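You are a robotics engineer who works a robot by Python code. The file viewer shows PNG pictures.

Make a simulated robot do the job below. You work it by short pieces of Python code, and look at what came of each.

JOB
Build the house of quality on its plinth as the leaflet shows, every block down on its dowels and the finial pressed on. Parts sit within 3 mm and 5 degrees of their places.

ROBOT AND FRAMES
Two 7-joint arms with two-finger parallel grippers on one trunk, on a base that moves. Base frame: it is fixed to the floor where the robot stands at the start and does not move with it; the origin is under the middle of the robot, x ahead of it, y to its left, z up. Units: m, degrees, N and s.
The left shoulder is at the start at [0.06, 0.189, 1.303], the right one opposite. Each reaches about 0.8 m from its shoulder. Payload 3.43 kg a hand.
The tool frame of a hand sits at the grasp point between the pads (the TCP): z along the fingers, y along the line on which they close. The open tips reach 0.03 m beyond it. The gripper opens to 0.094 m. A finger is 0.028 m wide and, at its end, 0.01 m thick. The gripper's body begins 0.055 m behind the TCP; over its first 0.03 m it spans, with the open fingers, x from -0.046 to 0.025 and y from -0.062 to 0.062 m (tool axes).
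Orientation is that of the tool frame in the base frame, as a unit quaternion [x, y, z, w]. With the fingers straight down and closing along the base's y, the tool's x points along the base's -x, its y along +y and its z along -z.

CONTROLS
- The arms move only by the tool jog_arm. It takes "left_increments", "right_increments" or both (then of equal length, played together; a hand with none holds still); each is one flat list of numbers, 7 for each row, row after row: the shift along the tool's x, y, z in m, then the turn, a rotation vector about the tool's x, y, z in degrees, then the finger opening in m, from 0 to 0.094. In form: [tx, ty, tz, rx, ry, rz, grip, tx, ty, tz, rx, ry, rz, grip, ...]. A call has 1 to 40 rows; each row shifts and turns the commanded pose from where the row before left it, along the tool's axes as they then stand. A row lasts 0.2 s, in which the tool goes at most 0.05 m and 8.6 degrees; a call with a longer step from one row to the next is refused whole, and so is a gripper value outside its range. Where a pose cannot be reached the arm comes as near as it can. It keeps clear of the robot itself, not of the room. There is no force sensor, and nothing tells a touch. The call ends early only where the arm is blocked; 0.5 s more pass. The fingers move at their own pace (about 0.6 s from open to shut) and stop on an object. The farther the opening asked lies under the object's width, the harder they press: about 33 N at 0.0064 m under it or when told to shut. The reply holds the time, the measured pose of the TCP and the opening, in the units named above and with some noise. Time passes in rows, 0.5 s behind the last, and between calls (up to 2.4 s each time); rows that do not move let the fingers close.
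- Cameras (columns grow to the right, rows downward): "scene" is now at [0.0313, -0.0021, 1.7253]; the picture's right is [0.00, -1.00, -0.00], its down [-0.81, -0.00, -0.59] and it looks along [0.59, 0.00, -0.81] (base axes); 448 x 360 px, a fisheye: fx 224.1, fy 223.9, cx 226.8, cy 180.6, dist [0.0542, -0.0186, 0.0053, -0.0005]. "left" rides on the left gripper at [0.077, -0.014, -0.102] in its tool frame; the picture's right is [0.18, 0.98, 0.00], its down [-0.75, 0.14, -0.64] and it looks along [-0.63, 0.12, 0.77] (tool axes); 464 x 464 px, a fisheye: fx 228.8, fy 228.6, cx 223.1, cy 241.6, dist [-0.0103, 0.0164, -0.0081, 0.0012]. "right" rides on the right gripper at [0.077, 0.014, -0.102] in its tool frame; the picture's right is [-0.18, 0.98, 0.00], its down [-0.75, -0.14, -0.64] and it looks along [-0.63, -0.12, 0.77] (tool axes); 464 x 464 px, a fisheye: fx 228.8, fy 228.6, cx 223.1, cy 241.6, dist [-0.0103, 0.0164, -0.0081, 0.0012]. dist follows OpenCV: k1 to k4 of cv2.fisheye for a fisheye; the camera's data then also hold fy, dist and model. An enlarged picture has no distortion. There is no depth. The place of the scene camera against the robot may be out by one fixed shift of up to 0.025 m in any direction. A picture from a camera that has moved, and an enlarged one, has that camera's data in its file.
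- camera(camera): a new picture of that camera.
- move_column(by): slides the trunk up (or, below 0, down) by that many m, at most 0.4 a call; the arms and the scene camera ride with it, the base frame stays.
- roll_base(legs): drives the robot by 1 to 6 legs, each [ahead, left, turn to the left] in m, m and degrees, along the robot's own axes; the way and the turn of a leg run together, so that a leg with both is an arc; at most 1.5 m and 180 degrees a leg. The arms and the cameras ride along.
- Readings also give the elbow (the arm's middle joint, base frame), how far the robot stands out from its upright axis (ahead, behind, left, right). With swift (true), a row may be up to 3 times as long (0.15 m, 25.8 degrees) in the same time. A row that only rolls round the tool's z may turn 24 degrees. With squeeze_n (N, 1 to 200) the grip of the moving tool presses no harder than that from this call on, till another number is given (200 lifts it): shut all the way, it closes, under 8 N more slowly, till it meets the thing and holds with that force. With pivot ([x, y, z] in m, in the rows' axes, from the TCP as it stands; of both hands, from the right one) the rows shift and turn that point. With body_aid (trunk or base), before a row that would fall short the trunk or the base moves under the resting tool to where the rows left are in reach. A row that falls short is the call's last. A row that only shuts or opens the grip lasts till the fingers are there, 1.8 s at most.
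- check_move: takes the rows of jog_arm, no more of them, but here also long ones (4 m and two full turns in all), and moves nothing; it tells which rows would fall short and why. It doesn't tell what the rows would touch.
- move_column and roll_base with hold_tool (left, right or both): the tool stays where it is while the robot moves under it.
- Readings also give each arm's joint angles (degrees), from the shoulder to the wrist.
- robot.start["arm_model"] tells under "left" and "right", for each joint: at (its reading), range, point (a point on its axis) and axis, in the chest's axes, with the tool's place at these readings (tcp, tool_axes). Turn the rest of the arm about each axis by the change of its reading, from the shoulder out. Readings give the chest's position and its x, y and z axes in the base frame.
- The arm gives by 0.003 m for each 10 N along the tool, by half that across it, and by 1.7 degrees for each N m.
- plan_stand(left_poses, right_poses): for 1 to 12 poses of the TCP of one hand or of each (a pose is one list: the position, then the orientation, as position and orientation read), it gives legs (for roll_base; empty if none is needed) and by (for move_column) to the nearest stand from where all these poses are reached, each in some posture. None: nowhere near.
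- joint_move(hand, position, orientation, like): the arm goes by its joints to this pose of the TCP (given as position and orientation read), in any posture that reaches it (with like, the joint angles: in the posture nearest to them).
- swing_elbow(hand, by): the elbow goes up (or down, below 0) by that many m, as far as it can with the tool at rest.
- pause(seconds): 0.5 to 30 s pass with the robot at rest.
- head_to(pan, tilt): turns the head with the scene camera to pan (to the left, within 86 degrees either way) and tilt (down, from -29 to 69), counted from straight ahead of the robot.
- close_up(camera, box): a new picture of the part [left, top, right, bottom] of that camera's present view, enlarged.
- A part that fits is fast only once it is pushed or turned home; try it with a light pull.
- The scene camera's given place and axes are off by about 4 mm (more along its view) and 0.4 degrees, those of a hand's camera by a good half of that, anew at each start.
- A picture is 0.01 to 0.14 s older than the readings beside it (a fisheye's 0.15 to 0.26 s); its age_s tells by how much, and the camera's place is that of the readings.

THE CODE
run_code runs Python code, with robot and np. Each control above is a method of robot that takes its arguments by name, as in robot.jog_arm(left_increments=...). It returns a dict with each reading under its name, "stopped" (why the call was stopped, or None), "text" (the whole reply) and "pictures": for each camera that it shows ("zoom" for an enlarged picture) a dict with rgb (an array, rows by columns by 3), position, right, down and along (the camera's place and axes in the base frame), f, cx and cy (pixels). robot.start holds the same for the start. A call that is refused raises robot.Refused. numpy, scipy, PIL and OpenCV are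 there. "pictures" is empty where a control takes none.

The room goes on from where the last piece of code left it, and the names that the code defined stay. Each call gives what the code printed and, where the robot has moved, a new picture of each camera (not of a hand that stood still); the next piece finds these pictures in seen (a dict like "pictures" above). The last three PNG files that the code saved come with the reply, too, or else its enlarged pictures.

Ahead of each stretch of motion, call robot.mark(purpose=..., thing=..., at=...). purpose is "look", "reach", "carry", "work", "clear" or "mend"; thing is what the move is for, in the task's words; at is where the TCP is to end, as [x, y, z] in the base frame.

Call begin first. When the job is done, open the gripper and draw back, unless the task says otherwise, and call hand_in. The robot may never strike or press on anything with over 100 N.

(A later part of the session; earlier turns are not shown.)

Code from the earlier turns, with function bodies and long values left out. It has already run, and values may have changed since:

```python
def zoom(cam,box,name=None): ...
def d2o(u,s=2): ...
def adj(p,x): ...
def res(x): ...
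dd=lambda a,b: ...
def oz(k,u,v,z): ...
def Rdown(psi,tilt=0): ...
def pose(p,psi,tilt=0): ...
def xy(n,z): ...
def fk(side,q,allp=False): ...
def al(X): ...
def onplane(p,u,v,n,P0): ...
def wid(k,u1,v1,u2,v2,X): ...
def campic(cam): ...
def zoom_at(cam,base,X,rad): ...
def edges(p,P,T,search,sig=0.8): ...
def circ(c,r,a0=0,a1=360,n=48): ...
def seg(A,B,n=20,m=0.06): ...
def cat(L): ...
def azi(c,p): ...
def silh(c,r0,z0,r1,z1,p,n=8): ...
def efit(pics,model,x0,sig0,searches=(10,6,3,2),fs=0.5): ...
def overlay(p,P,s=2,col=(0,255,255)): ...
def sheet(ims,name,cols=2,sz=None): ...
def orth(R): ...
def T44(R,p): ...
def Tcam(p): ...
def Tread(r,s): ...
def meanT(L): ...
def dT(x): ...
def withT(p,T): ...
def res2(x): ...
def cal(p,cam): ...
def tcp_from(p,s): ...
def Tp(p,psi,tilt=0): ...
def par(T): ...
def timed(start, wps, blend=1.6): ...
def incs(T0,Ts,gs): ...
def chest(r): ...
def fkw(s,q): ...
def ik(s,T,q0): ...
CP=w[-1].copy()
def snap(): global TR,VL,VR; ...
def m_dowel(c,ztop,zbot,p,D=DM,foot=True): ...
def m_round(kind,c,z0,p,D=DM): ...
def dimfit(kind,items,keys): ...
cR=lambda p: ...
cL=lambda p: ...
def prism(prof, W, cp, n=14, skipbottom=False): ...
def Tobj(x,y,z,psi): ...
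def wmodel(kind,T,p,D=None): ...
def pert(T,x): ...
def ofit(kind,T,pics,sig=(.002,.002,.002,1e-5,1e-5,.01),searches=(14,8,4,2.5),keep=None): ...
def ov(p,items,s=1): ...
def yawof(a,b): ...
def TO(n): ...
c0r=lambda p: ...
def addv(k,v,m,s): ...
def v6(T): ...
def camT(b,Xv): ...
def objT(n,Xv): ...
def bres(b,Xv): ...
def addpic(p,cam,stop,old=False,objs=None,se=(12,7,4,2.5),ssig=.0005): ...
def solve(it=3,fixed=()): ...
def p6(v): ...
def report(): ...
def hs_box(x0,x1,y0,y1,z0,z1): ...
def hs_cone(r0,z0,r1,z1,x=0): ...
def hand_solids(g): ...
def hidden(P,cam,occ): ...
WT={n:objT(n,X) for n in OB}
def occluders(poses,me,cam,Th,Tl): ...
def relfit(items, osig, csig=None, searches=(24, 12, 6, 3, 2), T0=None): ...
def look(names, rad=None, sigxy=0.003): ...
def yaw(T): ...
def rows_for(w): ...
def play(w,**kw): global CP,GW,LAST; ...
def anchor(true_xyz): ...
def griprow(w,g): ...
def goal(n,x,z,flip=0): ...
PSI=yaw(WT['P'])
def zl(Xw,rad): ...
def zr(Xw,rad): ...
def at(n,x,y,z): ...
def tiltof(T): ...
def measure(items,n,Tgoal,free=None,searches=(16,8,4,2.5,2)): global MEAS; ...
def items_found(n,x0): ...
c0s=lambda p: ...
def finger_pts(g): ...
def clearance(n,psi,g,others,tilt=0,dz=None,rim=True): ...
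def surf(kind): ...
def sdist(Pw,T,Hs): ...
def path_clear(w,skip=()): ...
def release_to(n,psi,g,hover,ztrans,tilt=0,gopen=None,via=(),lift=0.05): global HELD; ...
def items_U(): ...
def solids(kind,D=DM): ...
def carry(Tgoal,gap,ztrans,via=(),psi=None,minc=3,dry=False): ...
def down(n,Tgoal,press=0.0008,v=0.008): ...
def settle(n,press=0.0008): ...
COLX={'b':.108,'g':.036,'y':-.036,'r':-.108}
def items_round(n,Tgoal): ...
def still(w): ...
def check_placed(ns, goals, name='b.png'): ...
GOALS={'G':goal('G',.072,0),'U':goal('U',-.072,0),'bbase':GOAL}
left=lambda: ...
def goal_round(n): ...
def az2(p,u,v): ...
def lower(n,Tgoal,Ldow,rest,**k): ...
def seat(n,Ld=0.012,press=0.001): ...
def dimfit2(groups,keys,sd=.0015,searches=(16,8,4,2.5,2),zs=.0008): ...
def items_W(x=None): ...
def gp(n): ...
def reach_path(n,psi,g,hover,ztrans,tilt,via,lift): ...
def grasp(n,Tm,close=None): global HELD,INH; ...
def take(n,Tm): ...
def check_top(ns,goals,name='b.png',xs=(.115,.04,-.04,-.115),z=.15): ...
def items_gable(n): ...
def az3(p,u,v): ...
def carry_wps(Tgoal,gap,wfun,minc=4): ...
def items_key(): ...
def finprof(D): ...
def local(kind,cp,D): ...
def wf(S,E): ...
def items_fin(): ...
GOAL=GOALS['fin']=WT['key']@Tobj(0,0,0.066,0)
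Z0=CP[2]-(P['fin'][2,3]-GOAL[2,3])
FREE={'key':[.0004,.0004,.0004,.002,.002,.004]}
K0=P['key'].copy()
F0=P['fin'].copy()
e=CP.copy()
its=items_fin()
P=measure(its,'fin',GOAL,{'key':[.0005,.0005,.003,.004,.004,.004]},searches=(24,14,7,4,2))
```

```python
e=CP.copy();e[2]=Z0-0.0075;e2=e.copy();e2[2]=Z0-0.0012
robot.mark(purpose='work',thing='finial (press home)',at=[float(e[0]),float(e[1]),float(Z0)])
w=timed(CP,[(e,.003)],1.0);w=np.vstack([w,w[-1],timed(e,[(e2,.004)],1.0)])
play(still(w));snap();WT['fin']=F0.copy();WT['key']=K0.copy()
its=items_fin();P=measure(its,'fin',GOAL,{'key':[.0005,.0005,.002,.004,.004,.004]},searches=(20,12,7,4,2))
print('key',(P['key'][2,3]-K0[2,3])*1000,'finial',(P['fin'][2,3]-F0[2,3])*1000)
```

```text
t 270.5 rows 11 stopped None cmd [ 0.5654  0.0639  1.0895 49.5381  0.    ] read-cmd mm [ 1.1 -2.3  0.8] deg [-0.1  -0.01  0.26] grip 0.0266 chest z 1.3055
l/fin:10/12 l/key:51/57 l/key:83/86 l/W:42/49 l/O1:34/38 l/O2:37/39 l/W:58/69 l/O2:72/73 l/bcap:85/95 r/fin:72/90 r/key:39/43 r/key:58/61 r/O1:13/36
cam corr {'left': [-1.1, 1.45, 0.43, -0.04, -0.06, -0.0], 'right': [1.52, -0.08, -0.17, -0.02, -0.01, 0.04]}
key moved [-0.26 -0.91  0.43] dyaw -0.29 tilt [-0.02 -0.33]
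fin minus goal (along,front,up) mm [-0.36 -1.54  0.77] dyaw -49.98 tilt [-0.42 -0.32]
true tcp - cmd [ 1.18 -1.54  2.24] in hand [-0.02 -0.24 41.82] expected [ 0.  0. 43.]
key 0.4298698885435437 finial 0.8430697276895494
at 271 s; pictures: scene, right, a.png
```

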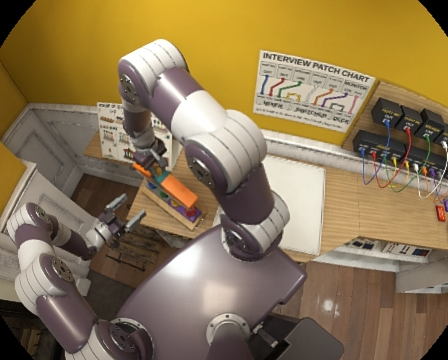

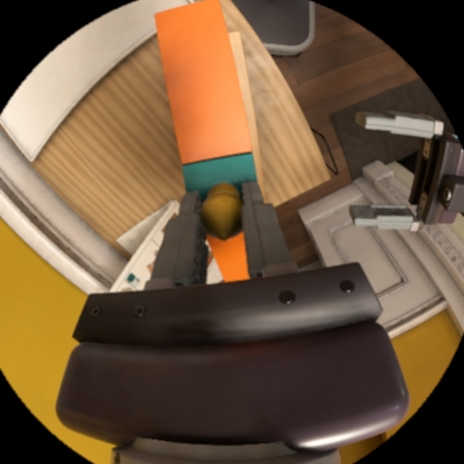

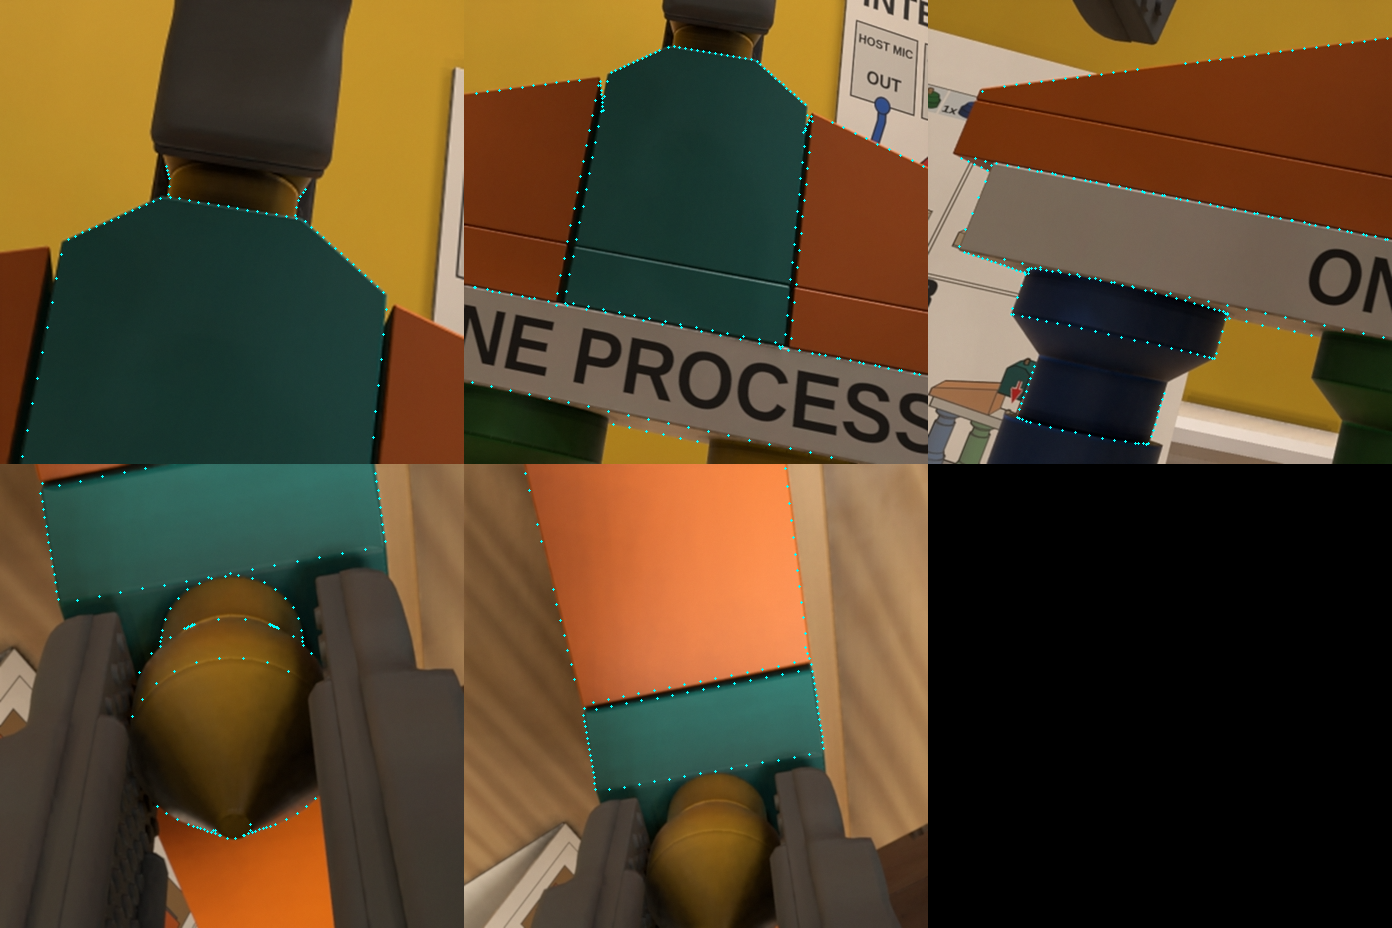

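```python
WT['key']=Tobj(*P['key'][:3,3],yaw(P['key']));settle('fin',0.002)
robot.mark(purpose='clear',thing='finial',at=[0.50,-0.17,1.125])
HELD=None;g0=CP[5];CP[5]=0.06
a=CP.copy();a[2]+=0.03;b=CP.copy();b[2]+=0.055;c=b.copy();c[:2]+=0.4*(np.array([.50,-.17])-b[:2]);c[5]=.08;d=np.r_[.50,-.17,1.125,PSI,0,.094]
w=still(timed(CP,[(a,.02),(b,.025),(c,.035),(d,.035)],1.8));assert path_clear(w)>5
ck=robot.check_move(right_increments=rows_for(w))['text'];print(ck);assert ck.startswith('every row')
CP[5]=g0;play(griprow(CP[None],0.06)[1:]);play(w);snap()
NOM={'G':goal('',.072,0),'U':goal('',-.072,0),'W':goal('',0,.134),'O2':goal('',.088,.154),'O1':goal('',-.088,.154,180),'key':goal('',0,.154),'fin':goal('',0,.220)}
for c in 'bgyr':
    for k,z in(('base',.024),('shaft',.048),('cap',.104)): NOM[c+k]=goal('',COLX[c],z)
zs=zoom('scene',[125,140,225,240]);zf=zoom('left',[70,0,380,300])
sheet([overlay(zs,None,2),overlay(zf,None,2).rotate(180)],'a.png',2)
```

```text
clear [(8.4, 'fin', 0.3), (10.3, 'key', 0.0), (16.4, 'O2', 0.0), (16.6, 'O1', 0.0)]
every row is in reach
t 271.1 rows 1 stopped None cmd [ 0.5666  0.0624  1.0898 49.5381  0.    ] read-cmd mm [-0.6 -1.3 -1.3] deg [-0.1  -0.16  0.2 ] grip 0.0594 chest z 1.3055
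t 274.0 rows 14 stopped None cmd [ 0.5    -0.17    1.125  49.5381  0.    ] read-cmd mm [-0.6 -0.7 -0.3] deg [ 0.   -0.06  0.15] grip 0.0939 chest z 1.3052
at 274 s; pictures: scene, right, a.png
```

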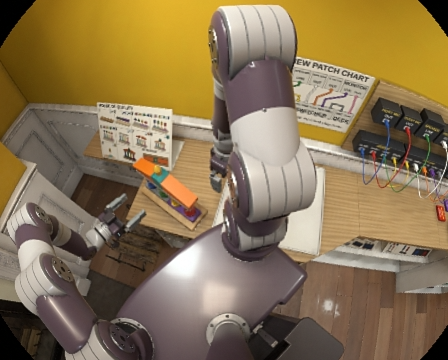

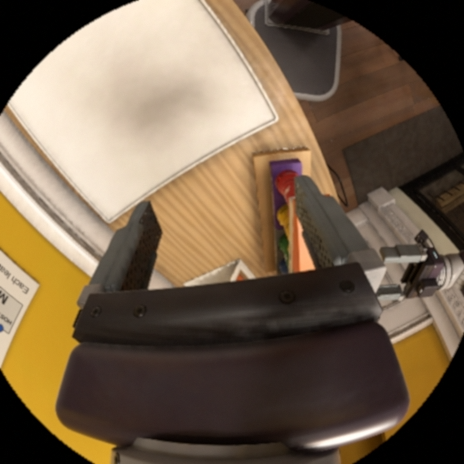

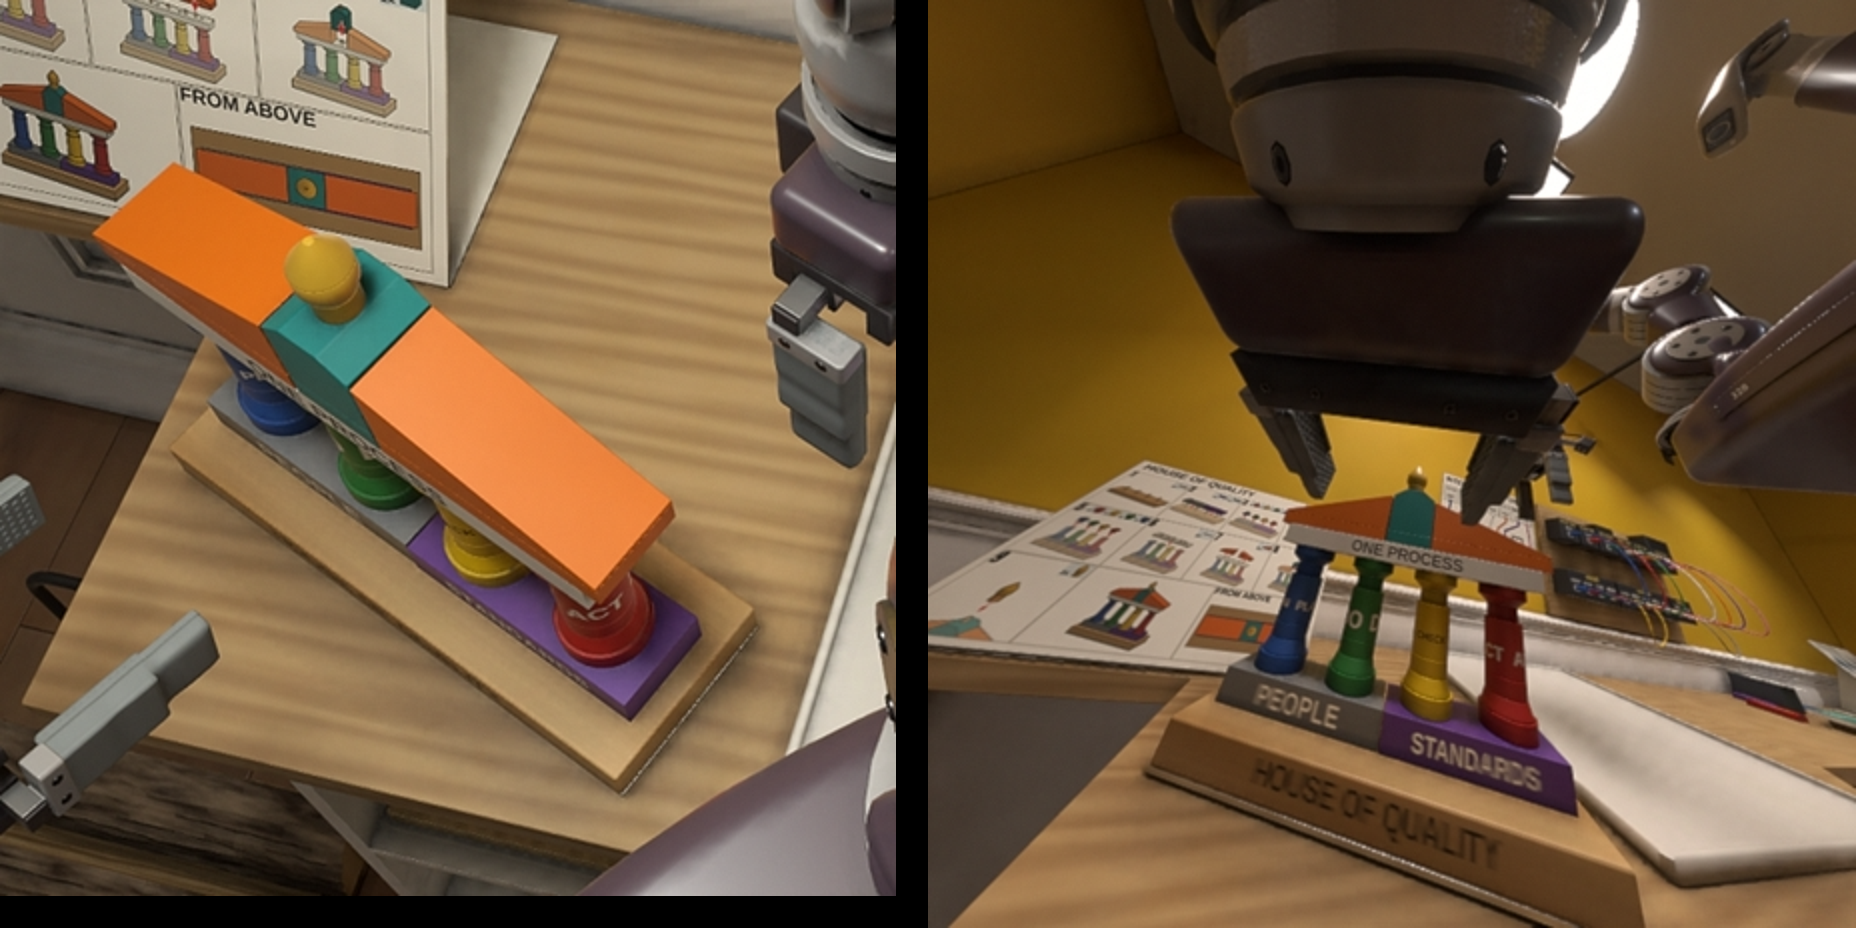

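```python
from PIL import Image
try:
    check_top(['fin','key','O1','O2','W'],[NOM[n] for n in ['fin','key','O1','O2','W']],xs=(.115,.02,-.02,-.115),z=.19)
except Exception as e:
    print('err',repr(e))
r=robot.camera(camera='scene')
Image.fromarray(r['pictures']['scene']['rgb']).resize((896,720),Image.LANCZOS).save('final_scene.png')
r2=robot.camera(camera='left')
Image.fromarray(r2['pictures']['left']['rgb']).resize((928,928),Image.LANCZOS).save('final_left.png')
print(r2['text'][:1500])
```

```text
placed fin [ 0.16 -0.43  1.  ] tilt [0.03 0.  ] dyaw 
placed key [ 0.35  0.88 -0.13] tilt [-0.02  0.22] dyaw 0.19
placed O1 [ 0.22 -0.91 -0.05] tilt [ 0.   -0.05] dyaw 0.03
placed O2 [ 1.   -1.19  0.04] tilt [-0.04 -0.08] dyaw 0.08
placed W [0.45 0.47 0.01] tilt [-0.02 -0.2 ] dyaw 0.08
l/bcap:16/17 l/W:41/48 l/O2:67/67 l/gcap:8/8 l/W:22/26 l/O2:47/47 l/O1:20/20 l/key:81/86 l/fin:38/42 l/gcap:10/11 l/W:23/28 l/O2:15/16 l/O1:42/42 l/key:77/80 l/fin:26/26 l/rcap:39/42 l/W:47/55 l/O1:60/61
taken
at 274 s; pictures: b.png, final_scene.png, final_left.png
```

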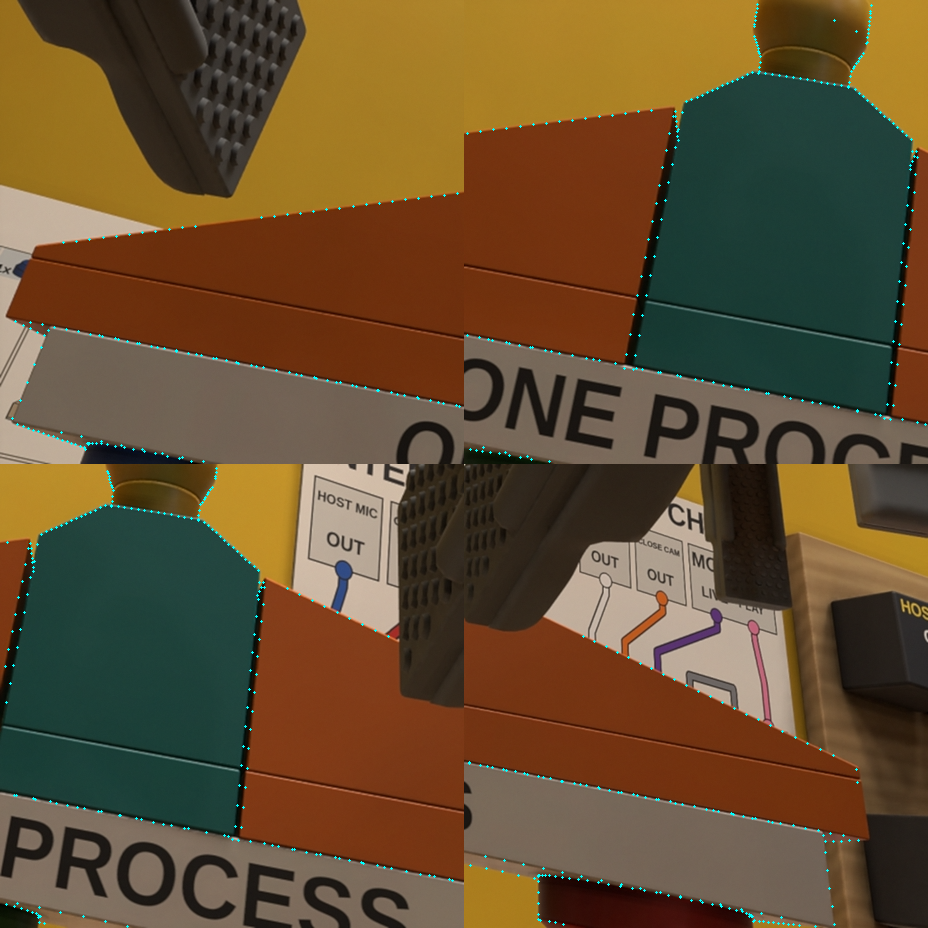

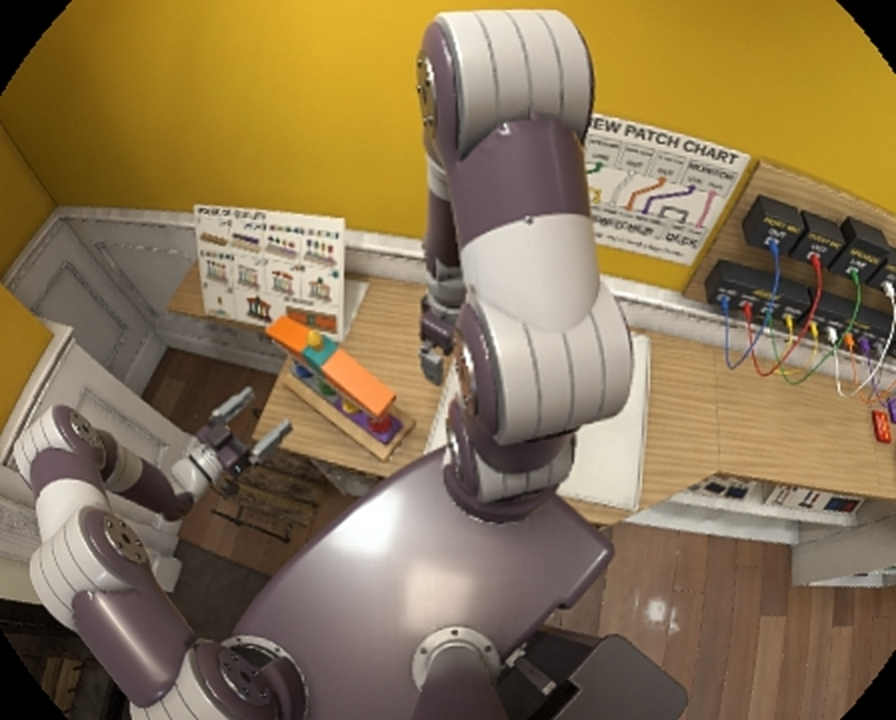

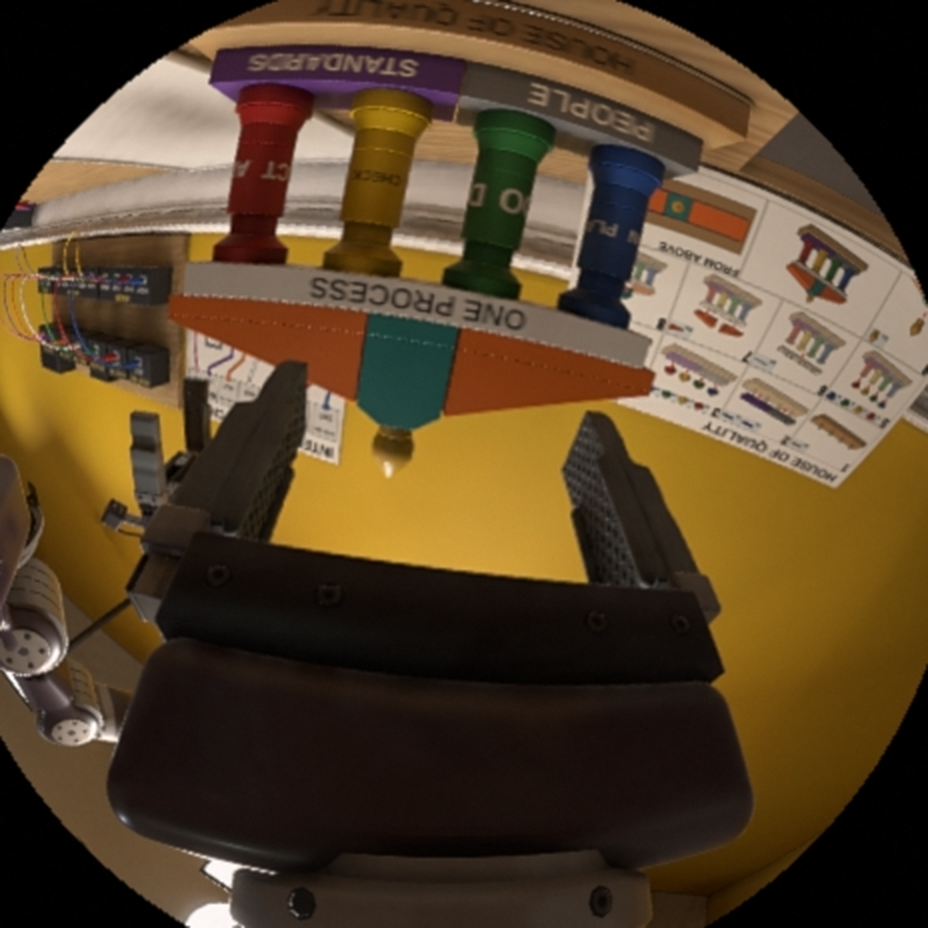

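Request:
hand_in()

```text
Handed in.
```

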